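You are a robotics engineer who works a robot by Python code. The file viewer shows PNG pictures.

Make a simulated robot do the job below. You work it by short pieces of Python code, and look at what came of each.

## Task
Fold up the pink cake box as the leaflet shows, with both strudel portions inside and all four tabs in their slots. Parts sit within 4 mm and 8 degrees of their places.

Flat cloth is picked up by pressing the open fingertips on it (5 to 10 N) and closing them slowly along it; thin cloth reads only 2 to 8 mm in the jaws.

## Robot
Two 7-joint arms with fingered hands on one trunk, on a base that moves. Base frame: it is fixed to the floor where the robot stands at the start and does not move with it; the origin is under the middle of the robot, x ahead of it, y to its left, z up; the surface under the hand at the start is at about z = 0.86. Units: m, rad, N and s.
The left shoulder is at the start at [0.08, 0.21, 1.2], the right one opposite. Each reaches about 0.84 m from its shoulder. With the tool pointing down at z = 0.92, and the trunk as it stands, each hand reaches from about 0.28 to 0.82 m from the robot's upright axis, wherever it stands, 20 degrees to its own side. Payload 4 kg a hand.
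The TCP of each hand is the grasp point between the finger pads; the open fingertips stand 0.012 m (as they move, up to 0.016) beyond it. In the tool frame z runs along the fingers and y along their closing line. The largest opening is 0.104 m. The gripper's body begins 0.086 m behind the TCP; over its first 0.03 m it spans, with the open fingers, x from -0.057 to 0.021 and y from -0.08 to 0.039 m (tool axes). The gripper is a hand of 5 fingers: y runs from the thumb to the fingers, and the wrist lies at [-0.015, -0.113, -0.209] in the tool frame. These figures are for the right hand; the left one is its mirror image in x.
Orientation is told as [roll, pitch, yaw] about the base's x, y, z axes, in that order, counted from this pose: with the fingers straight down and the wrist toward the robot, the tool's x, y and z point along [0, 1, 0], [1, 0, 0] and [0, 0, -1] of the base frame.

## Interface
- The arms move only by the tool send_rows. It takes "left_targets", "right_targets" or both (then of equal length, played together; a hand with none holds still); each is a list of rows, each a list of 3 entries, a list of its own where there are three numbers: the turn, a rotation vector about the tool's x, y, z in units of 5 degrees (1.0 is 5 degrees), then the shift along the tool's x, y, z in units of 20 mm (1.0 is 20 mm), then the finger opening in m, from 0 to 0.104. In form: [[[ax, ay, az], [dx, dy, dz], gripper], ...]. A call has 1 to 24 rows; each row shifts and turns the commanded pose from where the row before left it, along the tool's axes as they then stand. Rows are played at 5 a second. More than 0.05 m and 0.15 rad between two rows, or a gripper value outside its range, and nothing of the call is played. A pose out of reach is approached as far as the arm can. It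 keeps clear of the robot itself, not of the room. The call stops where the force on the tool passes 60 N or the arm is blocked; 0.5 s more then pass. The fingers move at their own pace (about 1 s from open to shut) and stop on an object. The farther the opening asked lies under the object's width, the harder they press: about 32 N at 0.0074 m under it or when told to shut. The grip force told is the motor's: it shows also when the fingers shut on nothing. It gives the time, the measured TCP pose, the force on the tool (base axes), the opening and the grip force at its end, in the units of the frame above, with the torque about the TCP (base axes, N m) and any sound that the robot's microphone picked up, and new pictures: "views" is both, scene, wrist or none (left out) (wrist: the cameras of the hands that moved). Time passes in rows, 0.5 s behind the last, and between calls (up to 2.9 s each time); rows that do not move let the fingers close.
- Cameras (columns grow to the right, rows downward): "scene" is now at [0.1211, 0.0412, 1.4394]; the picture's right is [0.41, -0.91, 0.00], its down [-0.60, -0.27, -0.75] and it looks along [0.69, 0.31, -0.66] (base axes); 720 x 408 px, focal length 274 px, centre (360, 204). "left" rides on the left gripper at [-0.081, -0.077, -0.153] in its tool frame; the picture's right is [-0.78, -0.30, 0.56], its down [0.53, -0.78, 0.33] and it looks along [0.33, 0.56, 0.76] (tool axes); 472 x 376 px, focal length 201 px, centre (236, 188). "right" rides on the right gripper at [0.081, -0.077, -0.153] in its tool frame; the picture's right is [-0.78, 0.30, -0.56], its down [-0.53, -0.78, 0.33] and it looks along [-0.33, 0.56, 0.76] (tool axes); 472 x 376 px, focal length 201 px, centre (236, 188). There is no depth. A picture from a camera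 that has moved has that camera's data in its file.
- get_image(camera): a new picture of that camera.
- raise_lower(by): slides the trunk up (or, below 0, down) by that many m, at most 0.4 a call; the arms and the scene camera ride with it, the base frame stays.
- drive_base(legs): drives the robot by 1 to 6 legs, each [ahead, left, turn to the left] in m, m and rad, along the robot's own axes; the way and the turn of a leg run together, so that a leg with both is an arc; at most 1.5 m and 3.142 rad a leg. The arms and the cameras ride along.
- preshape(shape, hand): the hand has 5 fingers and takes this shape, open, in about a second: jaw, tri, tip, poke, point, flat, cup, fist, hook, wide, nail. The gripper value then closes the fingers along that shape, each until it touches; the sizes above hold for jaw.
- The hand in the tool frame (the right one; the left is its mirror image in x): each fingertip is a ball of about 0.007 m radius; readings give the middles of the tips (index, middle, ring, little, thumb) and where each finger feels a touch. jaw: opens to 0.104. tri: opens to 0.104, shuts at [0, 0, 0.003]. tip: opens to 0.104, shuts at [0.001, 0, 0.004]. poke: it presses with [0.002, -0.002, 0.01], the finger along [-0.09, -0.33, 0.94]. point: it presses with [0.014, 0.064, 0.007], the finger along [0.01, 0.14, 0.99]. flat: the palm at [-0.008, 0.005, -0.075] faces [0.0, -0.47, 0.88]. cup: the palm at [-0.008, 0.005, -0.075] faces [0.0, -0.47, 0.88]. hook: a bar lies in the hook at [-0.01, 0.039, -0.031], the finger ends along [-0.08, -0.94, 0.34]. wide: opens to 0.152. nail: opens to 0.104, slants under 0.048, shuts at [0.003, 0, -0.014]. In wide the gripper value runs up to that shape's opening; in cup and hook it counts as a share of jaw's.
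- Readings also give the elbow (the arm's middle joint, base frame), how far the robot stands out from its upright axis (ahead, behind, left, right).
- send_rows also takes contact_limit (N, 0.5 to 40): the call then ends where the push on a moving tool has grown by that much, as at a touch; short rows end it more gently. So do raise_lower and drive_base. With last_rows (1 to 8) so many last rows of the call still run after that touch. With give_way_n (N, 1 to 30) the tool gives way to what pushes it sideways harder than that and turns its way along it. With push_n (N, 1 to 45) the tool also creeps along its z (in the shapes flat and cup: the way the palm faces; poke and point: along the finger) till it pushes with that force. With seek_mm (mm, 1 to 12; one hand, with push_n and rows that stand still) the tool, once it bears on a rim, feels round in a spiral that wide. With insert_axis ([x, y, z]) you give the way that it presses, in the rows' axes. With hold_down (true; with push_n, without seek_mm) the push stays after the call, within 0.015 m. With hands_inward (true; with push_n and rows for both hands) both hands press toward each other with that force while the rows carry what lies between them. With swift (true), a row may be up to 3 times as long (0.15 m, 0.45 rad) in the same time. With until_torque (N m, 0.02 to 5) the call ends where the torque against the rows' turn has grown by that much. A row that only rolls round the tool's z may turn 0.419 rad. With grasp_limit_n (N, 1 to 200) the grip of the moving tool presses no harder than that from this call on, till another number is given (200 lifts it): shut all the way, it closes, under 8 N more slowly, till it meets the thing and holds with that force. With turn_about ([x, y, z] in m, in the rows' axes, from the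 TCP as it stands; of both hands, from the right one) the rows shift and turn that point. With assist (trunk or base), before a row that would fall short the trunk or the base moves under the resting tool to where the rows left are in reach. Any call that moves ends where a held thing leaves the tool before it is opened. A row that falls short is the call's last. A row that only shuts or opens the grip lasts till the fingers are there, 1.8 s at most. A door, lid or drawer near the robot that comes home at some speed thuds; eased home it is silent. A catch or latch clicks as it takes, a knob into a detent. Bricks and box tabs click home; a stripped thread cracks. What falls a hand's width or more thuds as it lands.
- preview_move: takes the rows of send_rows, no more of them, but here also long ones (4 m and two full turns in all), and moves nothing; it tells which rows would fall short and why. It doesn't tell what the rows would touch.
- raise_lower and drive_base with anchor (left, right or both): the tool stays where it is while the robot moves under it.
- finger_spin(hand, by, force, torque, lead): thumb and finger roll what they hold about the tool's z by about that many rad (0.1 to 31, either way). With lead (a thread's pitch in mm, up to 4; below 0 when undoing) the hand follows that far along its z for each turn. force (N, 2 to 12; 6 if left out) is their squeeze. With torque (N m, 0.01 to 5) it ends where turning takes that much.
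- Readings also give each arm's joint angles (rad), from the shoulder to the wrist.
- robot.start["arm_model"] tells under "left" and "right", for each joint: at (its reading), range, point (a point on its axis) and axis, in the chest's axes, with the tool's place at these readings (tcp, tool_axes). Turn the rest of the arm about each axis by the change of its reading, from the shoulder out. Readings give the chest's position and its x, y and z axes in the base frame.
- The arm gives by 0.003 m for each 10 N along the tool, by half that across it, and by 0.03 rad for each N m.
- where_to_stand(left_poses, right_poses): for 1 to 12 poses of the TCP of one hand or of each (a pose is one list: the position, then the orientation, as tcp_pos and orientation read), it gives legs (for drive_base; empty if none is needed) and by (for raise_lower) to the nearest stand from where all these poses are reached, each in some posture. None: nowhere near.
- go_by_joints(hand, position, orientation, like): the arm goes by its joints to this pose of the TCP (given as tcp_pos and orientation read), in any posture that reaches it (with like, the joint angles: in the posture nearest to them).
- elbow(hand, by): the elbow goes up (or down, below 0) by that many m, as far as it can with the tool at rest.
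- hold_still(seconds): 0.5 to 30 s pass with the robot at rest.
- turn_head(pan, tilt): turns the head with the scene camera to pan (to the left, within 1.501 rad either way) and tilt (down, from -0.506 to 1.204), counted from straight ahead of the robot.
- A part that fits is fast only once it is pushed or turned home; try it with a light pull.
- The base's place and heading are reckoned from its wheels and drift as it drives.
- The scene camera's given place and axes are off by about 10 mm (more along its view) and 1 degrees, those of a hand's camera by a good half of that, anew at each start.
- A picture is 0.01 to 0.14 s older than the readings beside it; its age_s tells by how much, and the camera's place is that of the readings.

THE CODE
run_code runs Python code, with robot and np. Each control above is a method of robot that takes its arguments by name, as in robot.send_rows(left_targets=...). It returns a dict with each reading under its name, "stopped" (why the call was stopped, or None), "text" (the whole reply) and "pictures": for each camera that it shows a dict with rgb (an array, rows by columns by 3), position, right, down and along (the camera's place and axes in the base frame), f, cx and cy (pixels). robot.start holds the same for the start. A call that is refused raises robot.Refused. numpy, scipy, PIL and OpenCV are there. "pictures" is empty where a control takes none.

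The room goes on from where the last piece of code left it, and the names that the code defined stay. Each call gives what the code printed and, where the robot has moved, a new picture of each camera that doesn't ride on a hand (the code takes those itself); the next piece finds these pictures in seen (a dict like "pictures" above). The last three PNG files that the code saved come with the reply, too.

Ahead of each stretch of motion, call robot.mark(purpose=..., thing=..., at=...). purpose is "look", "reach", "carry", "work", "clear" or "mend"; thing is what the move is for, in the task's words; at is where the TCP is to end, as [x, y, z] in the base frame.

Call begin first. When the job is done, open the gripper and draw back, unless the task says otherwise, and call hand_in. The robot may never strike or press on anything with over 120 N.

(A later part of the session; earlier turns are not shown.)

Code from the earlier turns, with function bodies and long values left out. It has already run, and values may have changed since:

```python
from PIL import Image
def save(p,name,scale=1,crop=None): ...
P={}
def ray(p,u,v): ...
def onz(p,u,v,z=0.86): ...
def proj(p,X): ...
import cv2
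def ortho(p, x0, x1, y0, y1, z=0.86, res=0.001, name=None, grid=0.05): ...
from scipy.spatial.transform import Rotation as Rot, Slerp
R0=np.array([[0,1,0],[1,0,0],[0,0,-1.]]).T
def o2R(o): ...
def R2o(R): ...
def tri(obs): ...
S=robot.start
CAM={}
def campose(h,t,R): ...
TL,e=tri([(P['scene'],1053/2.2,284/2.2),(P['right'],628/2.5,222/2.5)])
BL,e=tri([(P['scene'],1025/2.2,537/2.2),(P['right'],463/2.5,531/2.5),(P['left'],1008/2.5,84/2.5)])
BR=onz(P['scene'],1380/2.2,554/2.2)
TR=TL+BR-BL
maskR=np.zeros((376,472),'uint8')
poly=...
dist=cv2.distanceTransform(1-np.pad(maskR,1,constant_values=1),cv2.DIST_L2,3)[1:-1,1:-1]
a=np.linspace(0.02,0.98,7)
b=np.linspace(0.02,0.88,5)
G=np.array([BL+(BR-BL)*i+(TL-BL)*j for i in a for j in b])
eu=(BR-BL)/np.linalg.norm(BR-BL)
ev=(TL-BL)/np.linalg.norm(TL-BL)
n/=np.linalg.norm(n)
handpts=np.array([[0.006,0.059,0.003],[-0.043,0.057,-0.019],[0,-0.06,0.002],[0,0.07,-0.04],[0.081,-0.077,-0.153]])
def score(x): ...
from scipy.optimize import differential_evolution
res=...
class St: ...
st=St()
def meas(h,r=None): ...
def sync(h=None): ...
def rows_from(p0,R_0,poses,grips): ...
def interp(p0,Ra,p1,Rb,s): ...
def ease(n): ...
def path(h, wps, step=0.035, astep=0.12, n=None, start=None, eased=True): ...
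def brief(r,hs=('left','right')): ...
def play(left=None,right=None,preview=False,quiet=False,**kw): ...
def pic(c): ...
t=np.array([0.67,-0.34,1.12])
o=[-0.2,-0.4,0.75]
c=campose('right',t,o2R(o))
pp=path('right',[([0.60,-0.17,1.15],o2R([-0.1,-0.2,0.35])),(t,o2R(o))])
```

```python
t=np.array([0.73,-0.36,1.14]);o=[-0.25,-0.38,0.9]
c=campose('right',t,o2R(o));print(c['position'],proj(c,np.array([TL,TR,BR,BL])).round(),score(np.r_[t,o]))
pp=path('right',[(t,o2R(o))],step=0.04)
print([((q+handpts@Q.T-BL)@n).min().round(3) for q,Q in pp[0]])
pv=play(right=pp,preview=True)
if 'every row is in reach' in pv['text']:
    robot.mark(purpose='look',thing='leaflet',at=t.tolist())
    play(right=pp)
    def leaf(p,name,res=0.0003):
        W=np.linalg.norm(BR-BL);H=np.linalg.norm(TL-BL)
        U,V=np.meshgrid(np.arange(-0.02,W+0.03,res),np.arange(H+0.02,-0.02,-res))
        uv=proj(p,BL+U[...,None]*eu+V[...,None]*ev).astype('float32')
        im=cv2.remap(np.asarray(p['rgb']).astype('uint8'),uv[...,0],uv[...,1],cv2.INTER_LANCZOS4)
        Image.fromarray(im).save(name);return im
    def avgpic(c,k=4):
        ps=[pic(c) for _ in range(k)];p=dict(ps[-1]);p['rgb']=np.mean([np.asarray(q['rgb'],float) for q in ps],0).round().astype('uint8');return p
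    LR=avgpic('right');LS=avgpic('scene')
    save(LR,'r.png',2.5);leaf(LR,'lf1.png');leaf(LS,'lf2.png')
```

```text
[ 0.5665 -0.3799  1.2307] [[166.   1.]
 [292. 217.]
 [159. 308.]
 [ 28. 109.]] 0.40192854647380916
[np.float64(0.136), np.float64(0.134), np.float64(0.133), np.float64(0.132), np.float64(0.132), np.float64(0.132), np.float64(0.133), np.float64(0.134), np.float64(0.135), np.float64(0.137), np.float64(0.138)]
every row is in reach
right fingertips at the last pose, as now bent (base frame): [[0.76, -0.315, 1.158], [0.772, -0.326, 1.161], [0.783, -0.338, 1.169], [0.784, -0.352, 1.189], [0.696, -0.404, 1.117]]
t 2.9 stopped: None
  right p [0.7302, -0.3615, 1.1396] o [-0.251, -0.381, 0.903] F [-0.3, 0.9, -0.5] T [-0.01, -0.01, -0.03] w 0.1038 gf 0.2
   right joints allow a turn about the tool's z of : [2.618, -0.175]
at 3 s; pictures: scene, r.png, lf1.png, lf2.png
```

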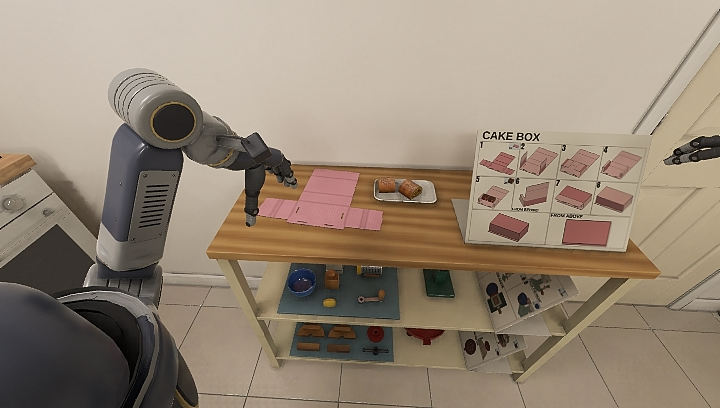

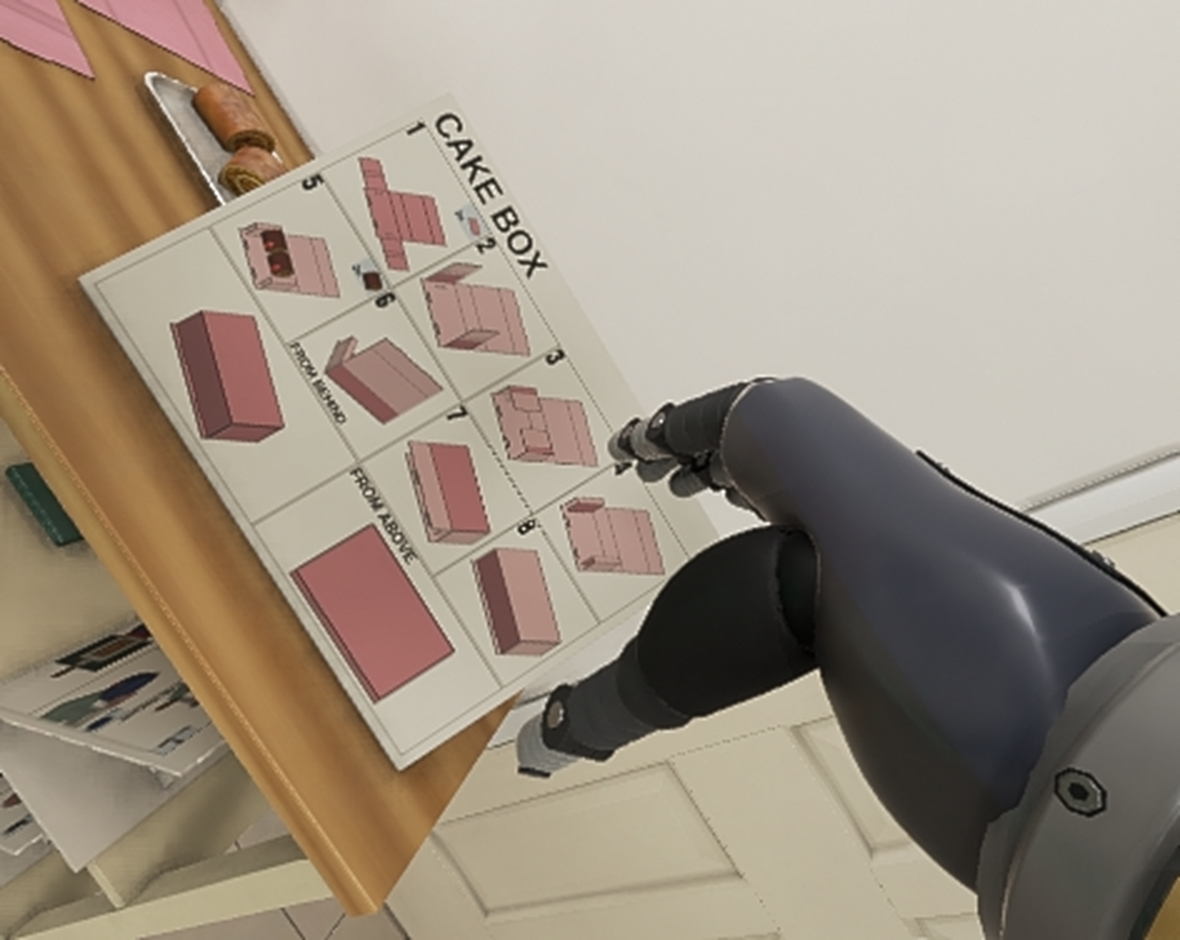

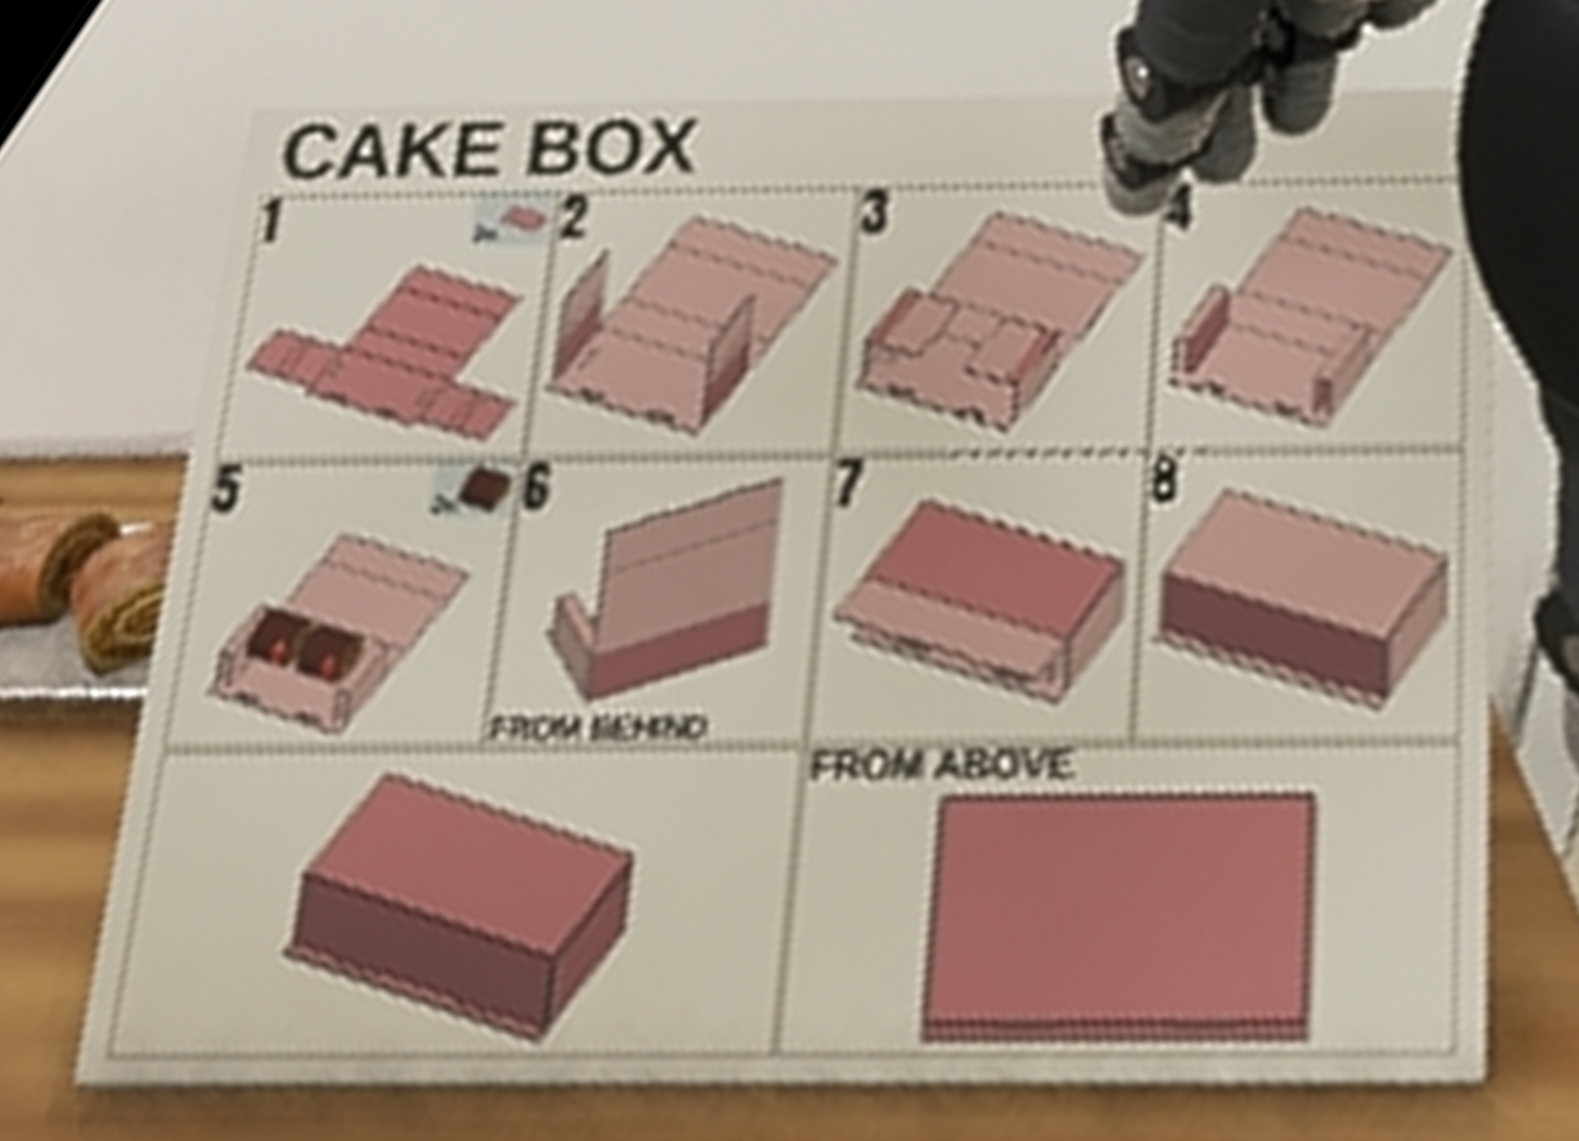

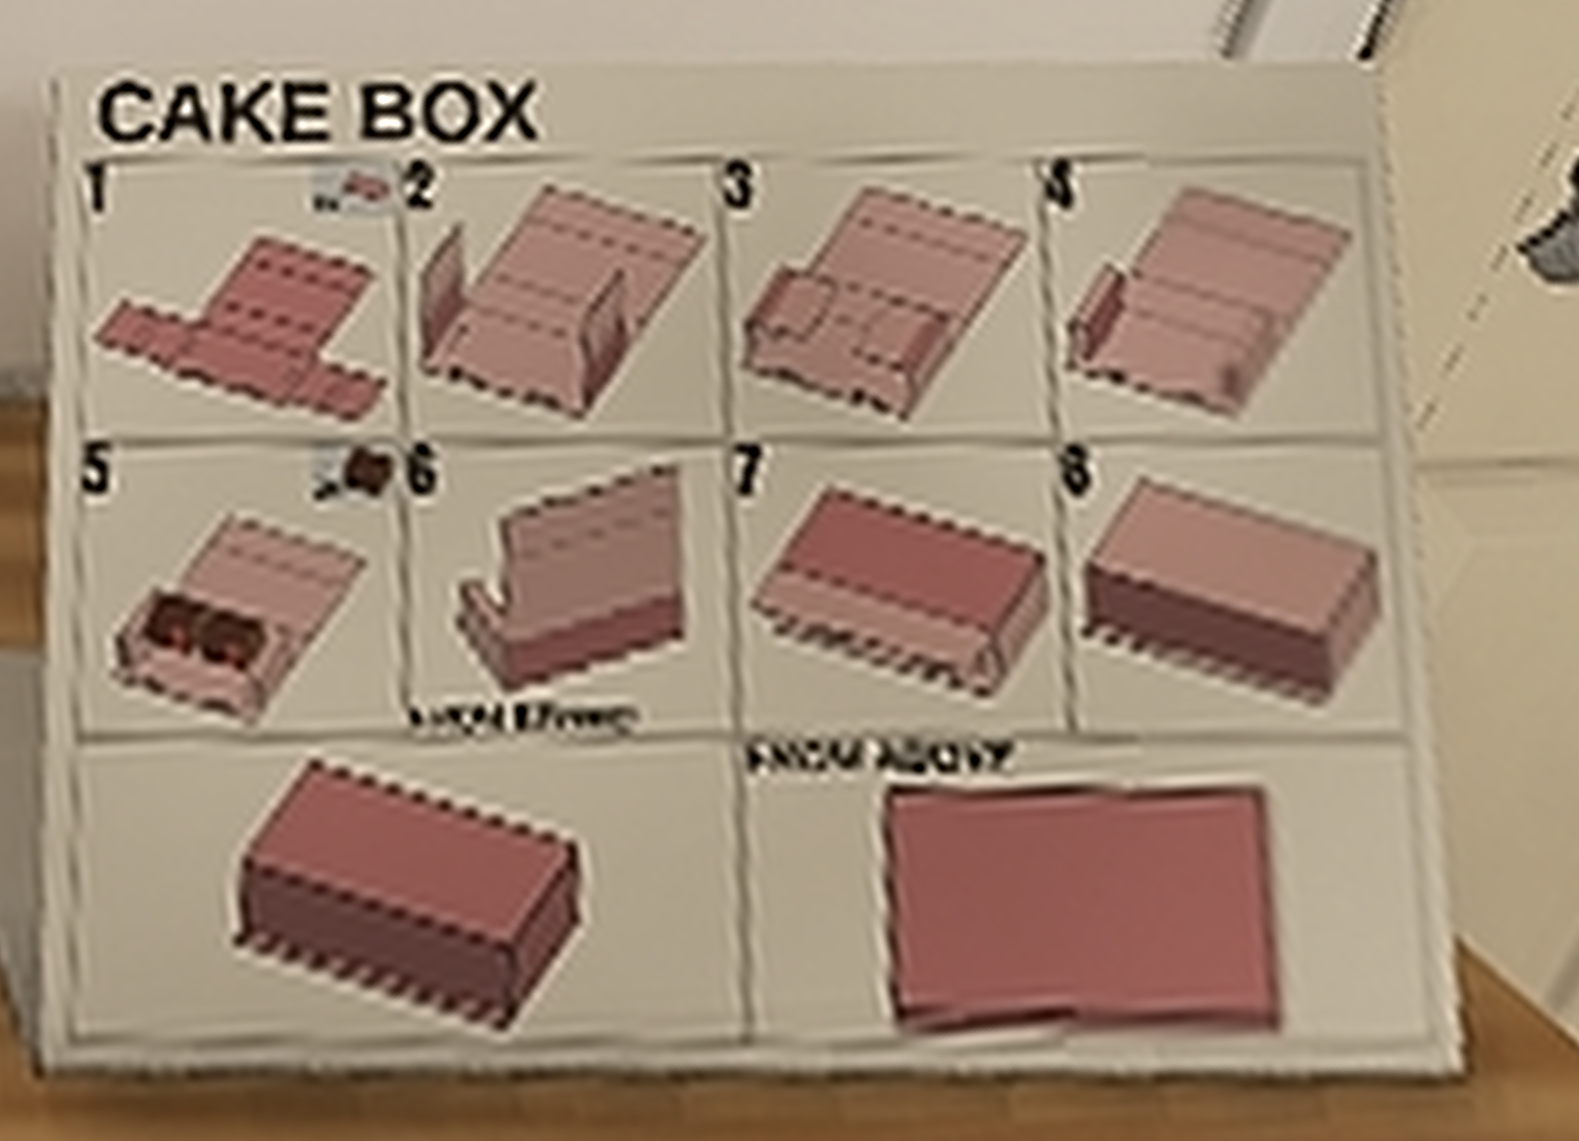

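```python
LL=avgpic('left',6)
save(LR,'a.png',9,(0,0,130,95));save(LL,'b.png',8,(180,100,330,240));save(LS,'c.png',8,(250,160,445,240))
print(st.r['text'])
```

```text
clock: 2.9
left_tcp_pos: [0.4087, 0.3408, 1.0982]
left_orientation: [-0.002, 0.002, 0.0]
left_wrist_force: [0.0, -0.2, 0.3]
left_torque: [-0.01, 0.0, -0.01]
left_width: 0.1038
left_gripper_force: 0.1
left_shape: jaw
left_fingertips: [[-0.0057, 0.0582, 0.0026], [0.0101, 0.0594, 0.0041], [0.028, 0.0595, 0.0006], [0.0431, 0.0567, -0.0192], [-0.0002, -0.0594, 0.0021]]
left_joint angles: [1.148, 1.101, -0.599, 2.042, 1.07, -2.014, 0.305]
left_elbow: [0.1739, 0.4518, 1.05]
right_tcp_pos: [0.7302, -0.3615, 1.1396]
right_orientation: [-0.251, -0.381, 0.903]
right_wrist_force: [-0.3, 0.9, -0.5]
right_torque: [-0.01, -0.01, -0.03]
right_width: 0.1038
right_gripper_force: 0.2
right_shape: jaw
right_fingertips: [[0.0059, 0.0579, 0.0027], [-0.0113, 0.0589, 0.0032], [-0.0272, 0.0592, 0.0], [-0.043, 0.0568, -0.0187], [0.0, -0.0588, 0.0012]]
right_joint angles: [0.407, 1.545, 0.436, 0.407, 0.517, -1.482, -1.389]
right_elbow: [0.3584, -0.3201, 1.1738]
right joints allow a turn about the tool's z of: [2.618, -0.175]
trunk travel left (down, up): [-0.575, 0.265]
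robot x, y, heading: [0.0046, 0.0003, -0.003]
stands out: [0.796, 0.27, 0.524, 0.542]
chest position: [0.0043, 0.0005, 1.1998]
chest axes: [[1.0, 0.0, -0.0029], [0.0, 1.0, -0.0004], [0.0029, 0.0004, 1.0]]
head pan, tilt: [0.421, 0.716]
at 3 s; pictures: a.png, b.png, c.png
```

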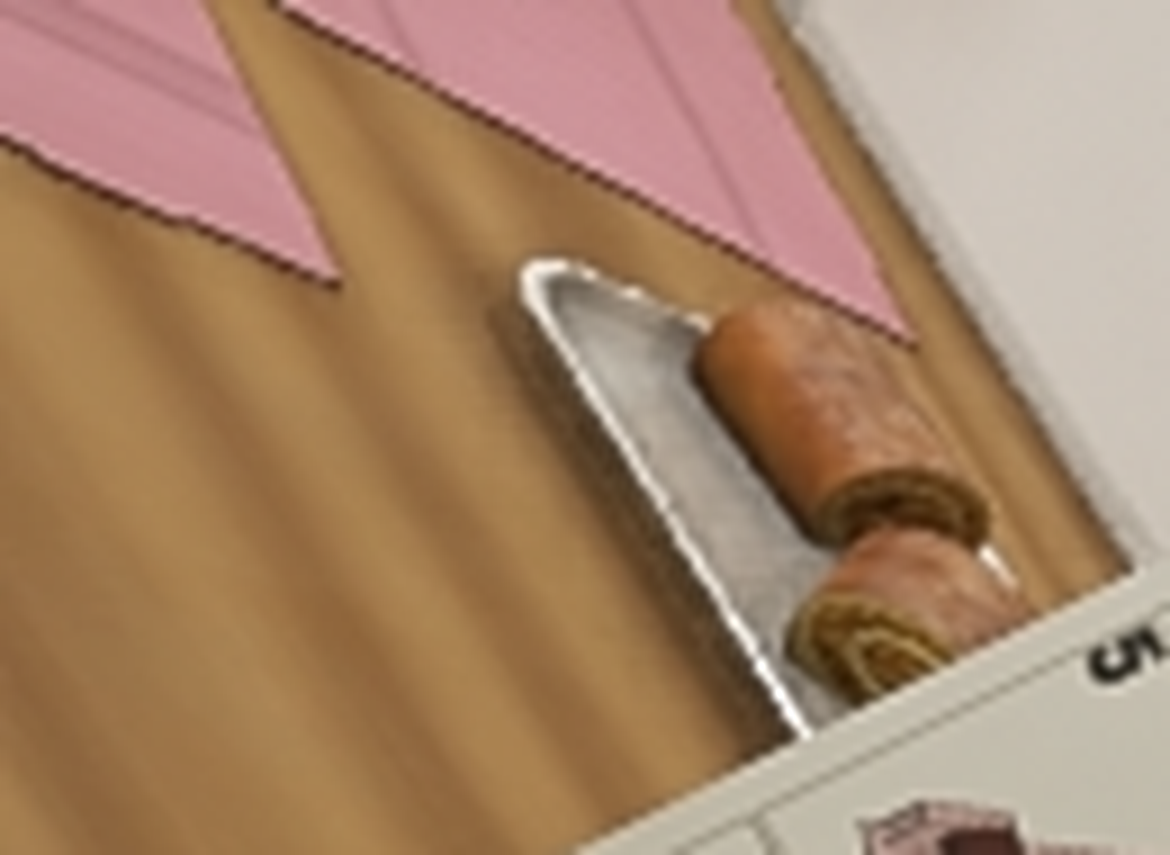

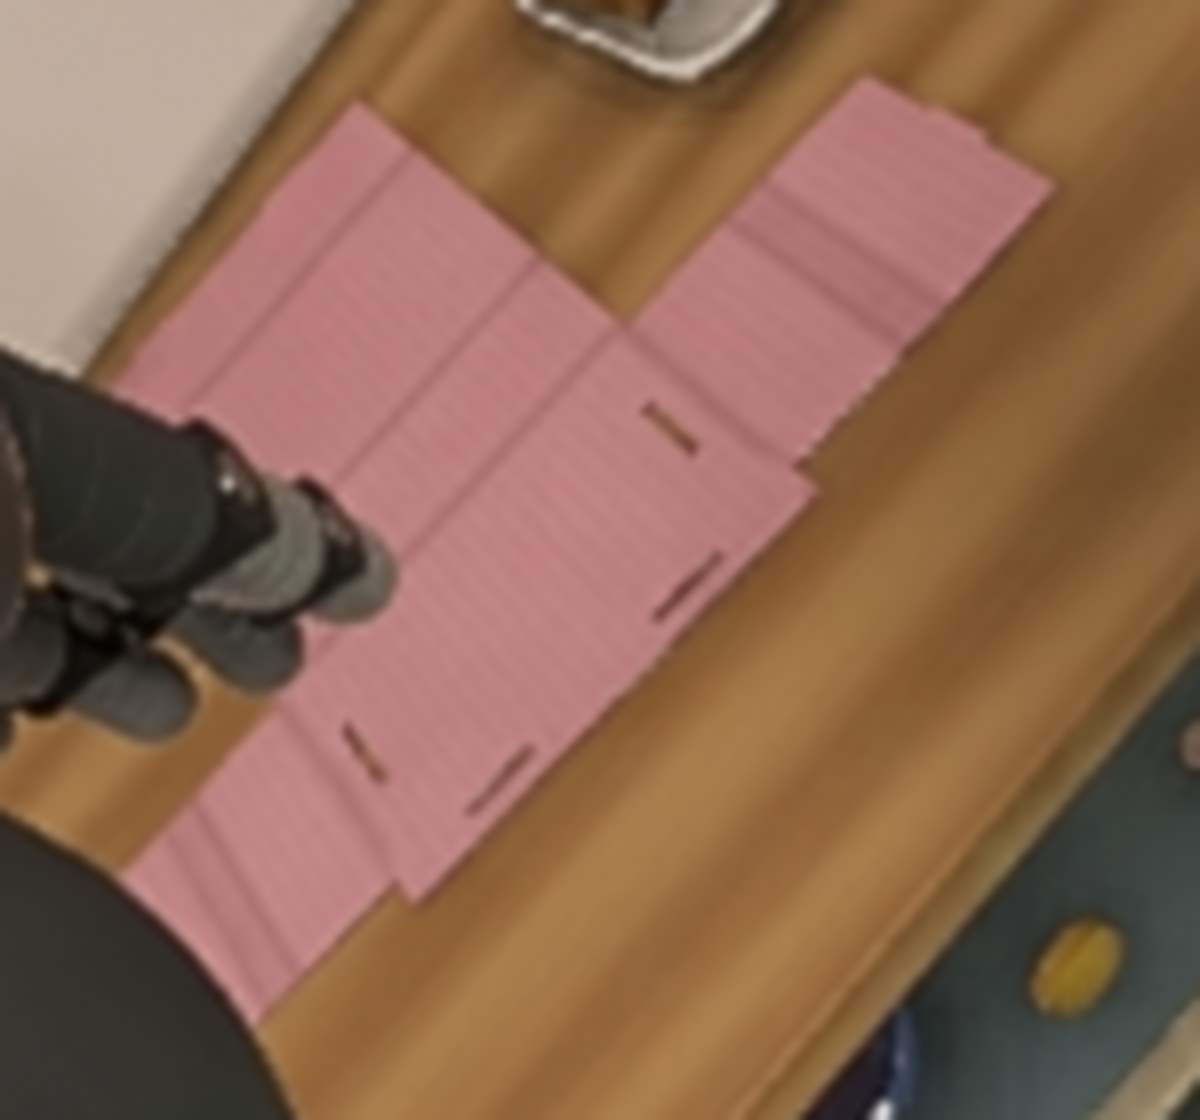

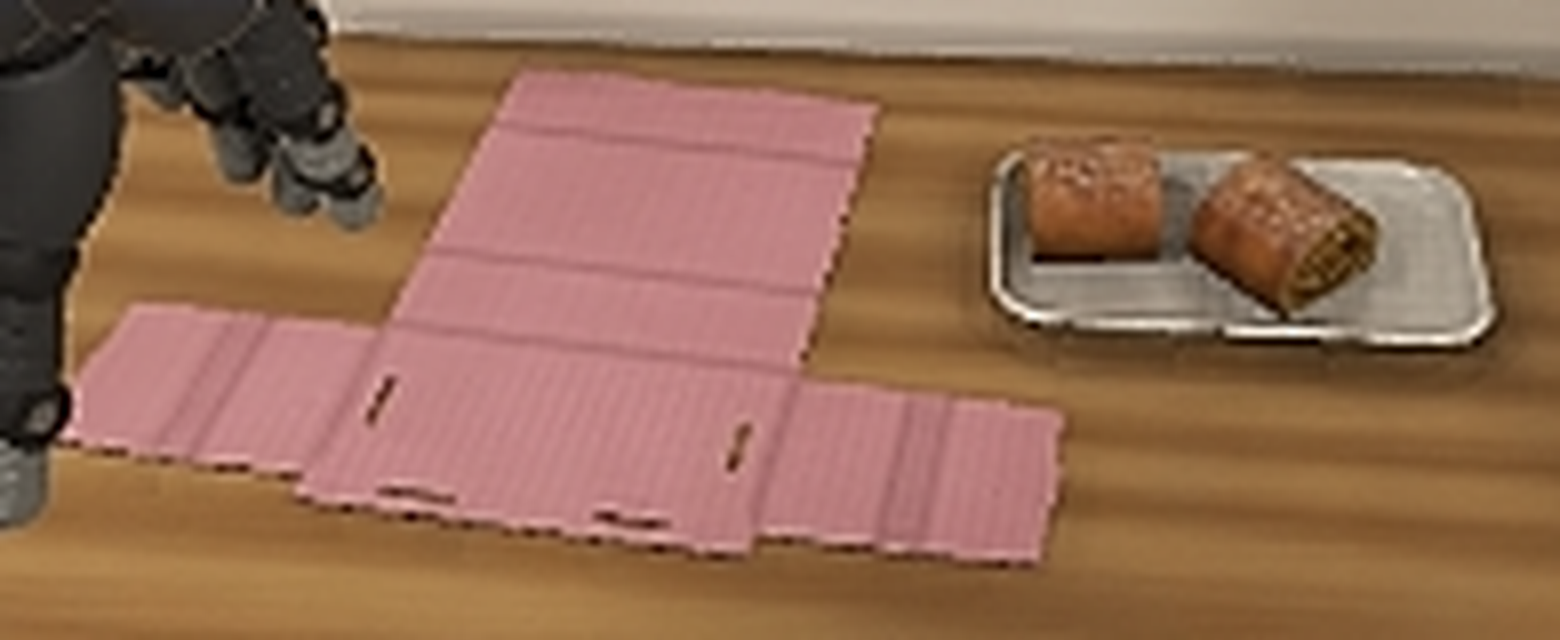

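```python
def frame(x,y,yaw,z=0.862):
    return np.array([x,y,z]),Rot.from_euler('z',yaw).as_matrix()
def orthoB(p,B,x0,x1,y0,y1,z=0.0,res=0.0004,name=None,grid=0.02,lines=None):
    o,R=B
    xs=np.arange(x1,x0,-res); ys=np.arange(y1,y0,-res)
    X,Y=np.meshgrid(xs,ys,indexing='ij')
    W=np.stack([X,Y,np.full_like(X,z)],-1)@R.T+o
    uv=proj(p,W).astype('float32')
    im=np.ascontiguousarray(cv2.remap(np.asarray(p['rgb']).astype('uint8'),uv[...,0],uv[...,1],cv2.INTER_CUBIC))
    for x in np.arange(np.ceil(x0/grid)*grid,x1,grid):
        r=int(round((x1-x)/res)); cv2.line(im,(0,r),(12,r),(0,255,255),1); cv2.putText(im,'%d'%round(x*1000),(14,r+4),0,0.4,(0,0,255),1)
    for y in np.arange(np.ceil(y0/grid)*grid,y1,grid):
        c=int(round((y1-y)/res)); cv2.line(im,(c,0),(c,12),(0,255,255),1); cv2.putText(im,'%d'%round(y*1000),(c-12,24),0,0.4,(0,0,255),1)
    if lines is not None:
        for a,b in lines:
            cv2.line(im,(int(round((y1-a[1])/res)),int(round((x1-a[0])/res))),(int(round((y1-b[1])/res)),int(round((x1-b[0])/res))),(0,255,0),1)
    if name: Image.fromarray(im).save(name)
    return im
B=frame(0.637,0.398,np.radians(14.5))
orthoB(LL,B,-0.1,0.3,-0.35,0.25,name='a.png');orthoB(LS,B,-0.22,0.3,-0.35,0.3,name='b.png',res=0.0005);orthoB(P['right'],B,-0.1,0.3,-0.35,0.25,name='c.png');
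```

```text
at 3 s; pictures: a.png, b.png, c.png
```

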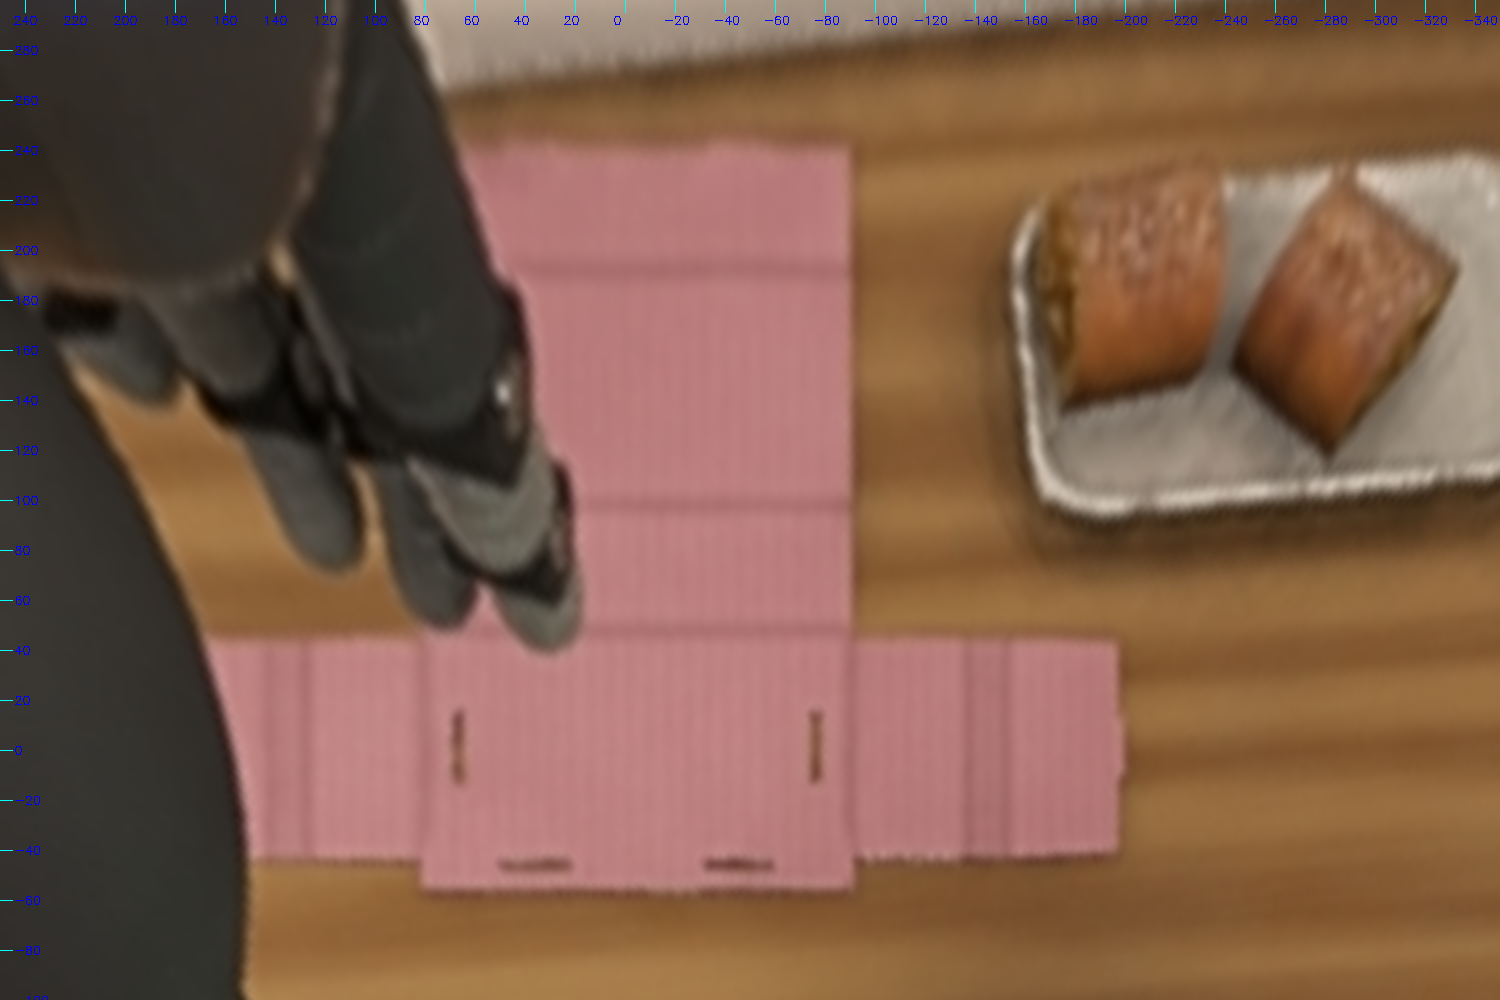

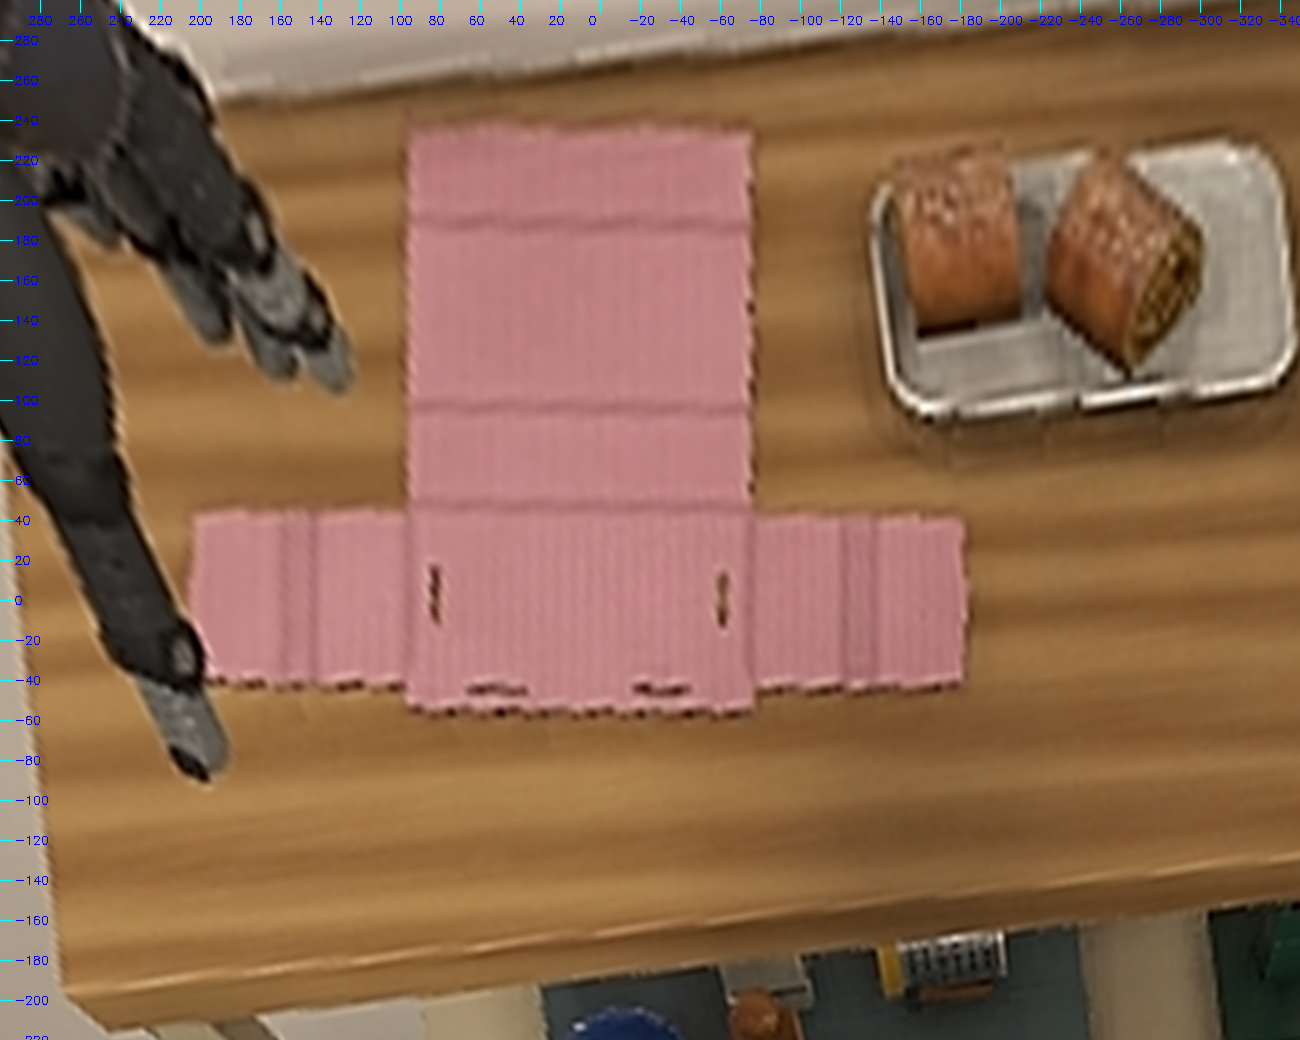

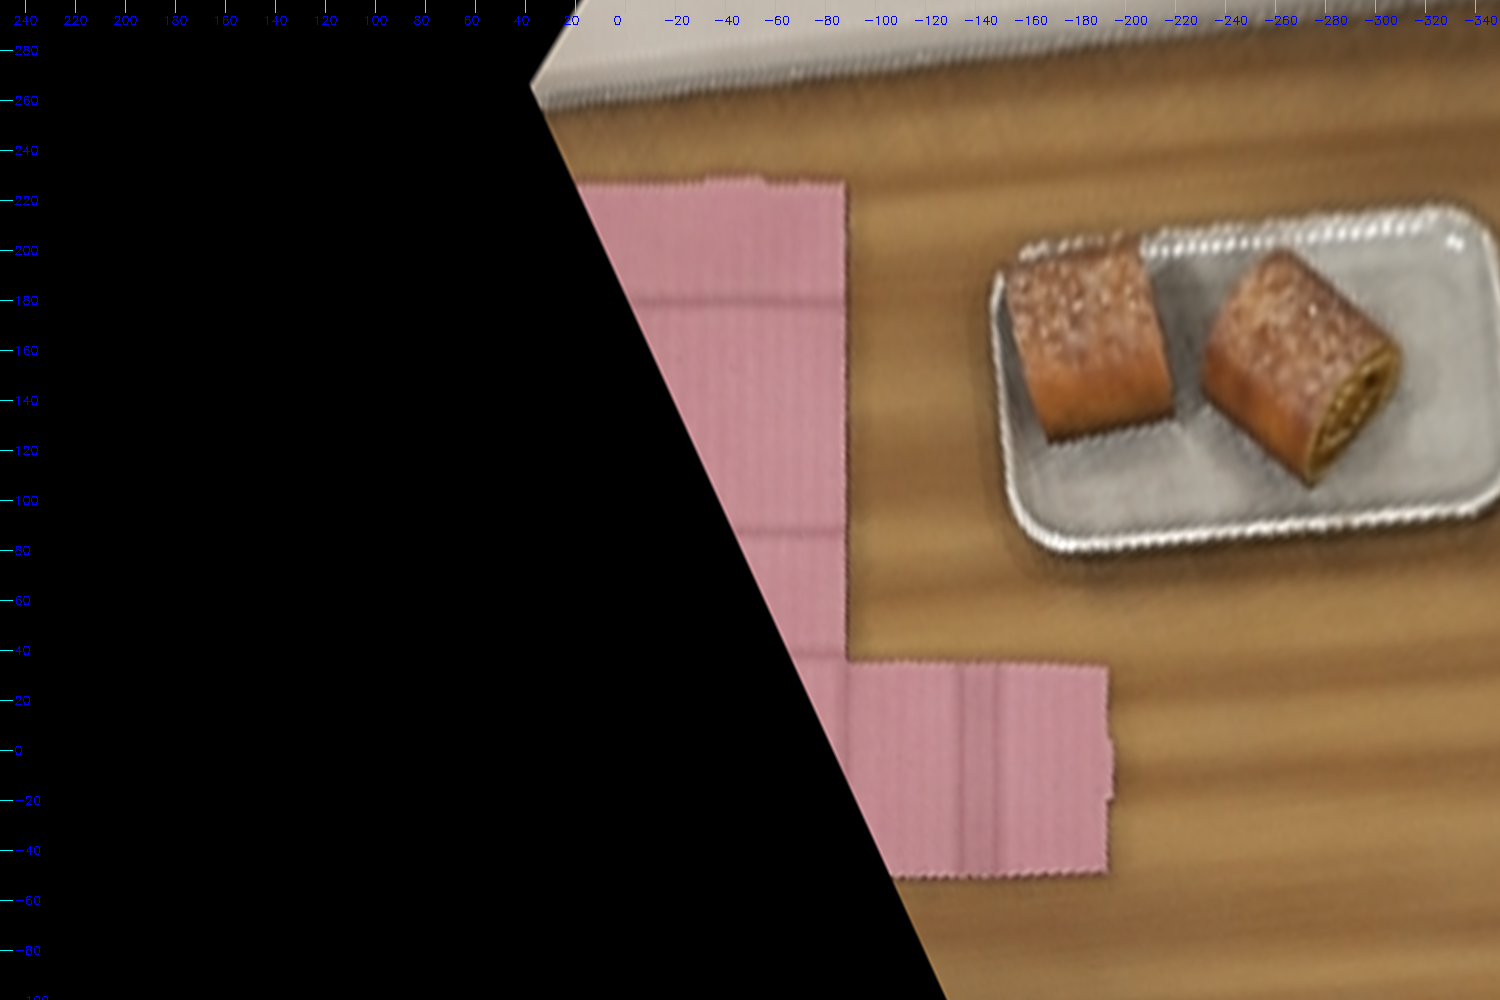

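```python
def Rtool(yaw=0,tilt=0,roll=0,head=0):
    # tilt: fingers lean forward (wrist lower); roll about the heading axis; all after the yaw
    return Rot.from_euler('z',head).as_matrix()@Rot.from_euler('x',np.radians(roll)).as_matrix()@Rot.from_euler('z',np.radians(yaw)).as_matrix()@Rot.from_euler('y',-np.radians(tilt)).as_matrix()@R0
t=np.array([0.47,-0.17,1.02]);Rr=Rtool(yaw=10,tilt=20)
pp=path('right',[(t,Rr,0.04)],step=0.04)
pv=play(right=pp,preview=True)
print([((q+handpts@Q.T-BL)@n).min().round(3) for q,Q in pp[0]])
if 'every row is in reach' in pv['text']:
    robot.mark(purpose='reach',thing='right side flap of the cake box',at=t.tolist())
    r=robot.preshape(shape='nail',hand='right');print(r['right_fingertips'],r['right_width'])
    r=play(right=pp);print(r['right_fingertips'],r['right_joint angles'],r['right_elbow'])
    N1=avgpic('right');NS=avgpic('scene');NL=avgpic('left')
    save(N1,'a.png',6,(170,120,400,330));save(NL,'b.png',2.5);save(NS,'c.png',2.2)
```

```text
every row is in reach
right fingertips at the last pose, as now bent (base frame): [[0.523, -0.156, 1.038], [0.527, -0.172, 1.037], [0.529, -0.189, 1.041], [0.523, -0.205, 1.058], [0.415, -0.181, 0.998]]
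[np.float64(0.143), np.float64(0.154), np.float64(0.166), np.float64(0.178), np.float64(0.19), np.float64(0.202), np.float64(0.215), np.float64(0.228), np.float64(0.241), np.float64(0.247)]
[[-0.0003, 0.0583, 0.0021], [-0.0087, -0.0043, -0.0462], [-0.0249, -0.0073, -0.0537], [-0.0364, -0.0085, -0.0563], [0.0, -0.0588, 0.0012]] 0.0977
t 7.0 stopped: None
  right p [0.4714, -0.1722, 1.0231] o [0.002, -0.347, 0.171] F [0.3, -0.1, -0.5] T [0.0, -0.04, -0.02] w 0.0388 gf 0.0
   right joints allow a turn about the tool's z of : [4.014, -4.014]
[[0.0019, 0.0275, -0.0135], [-0.0095, -0.0038, -0.0473], [-0.0253, -0.0068, -0.0557], [-0.0372, -0.0086, -0.062], [0.0008, -0.0273, -0.0149]] [-0.396, 0.387, 0.482, 2.271, 0.093, -1.653, -0.262] [0.1642, -0.164, 0.9164]
at 7 s; pictures: scene, a.png, b.png, c.png
```

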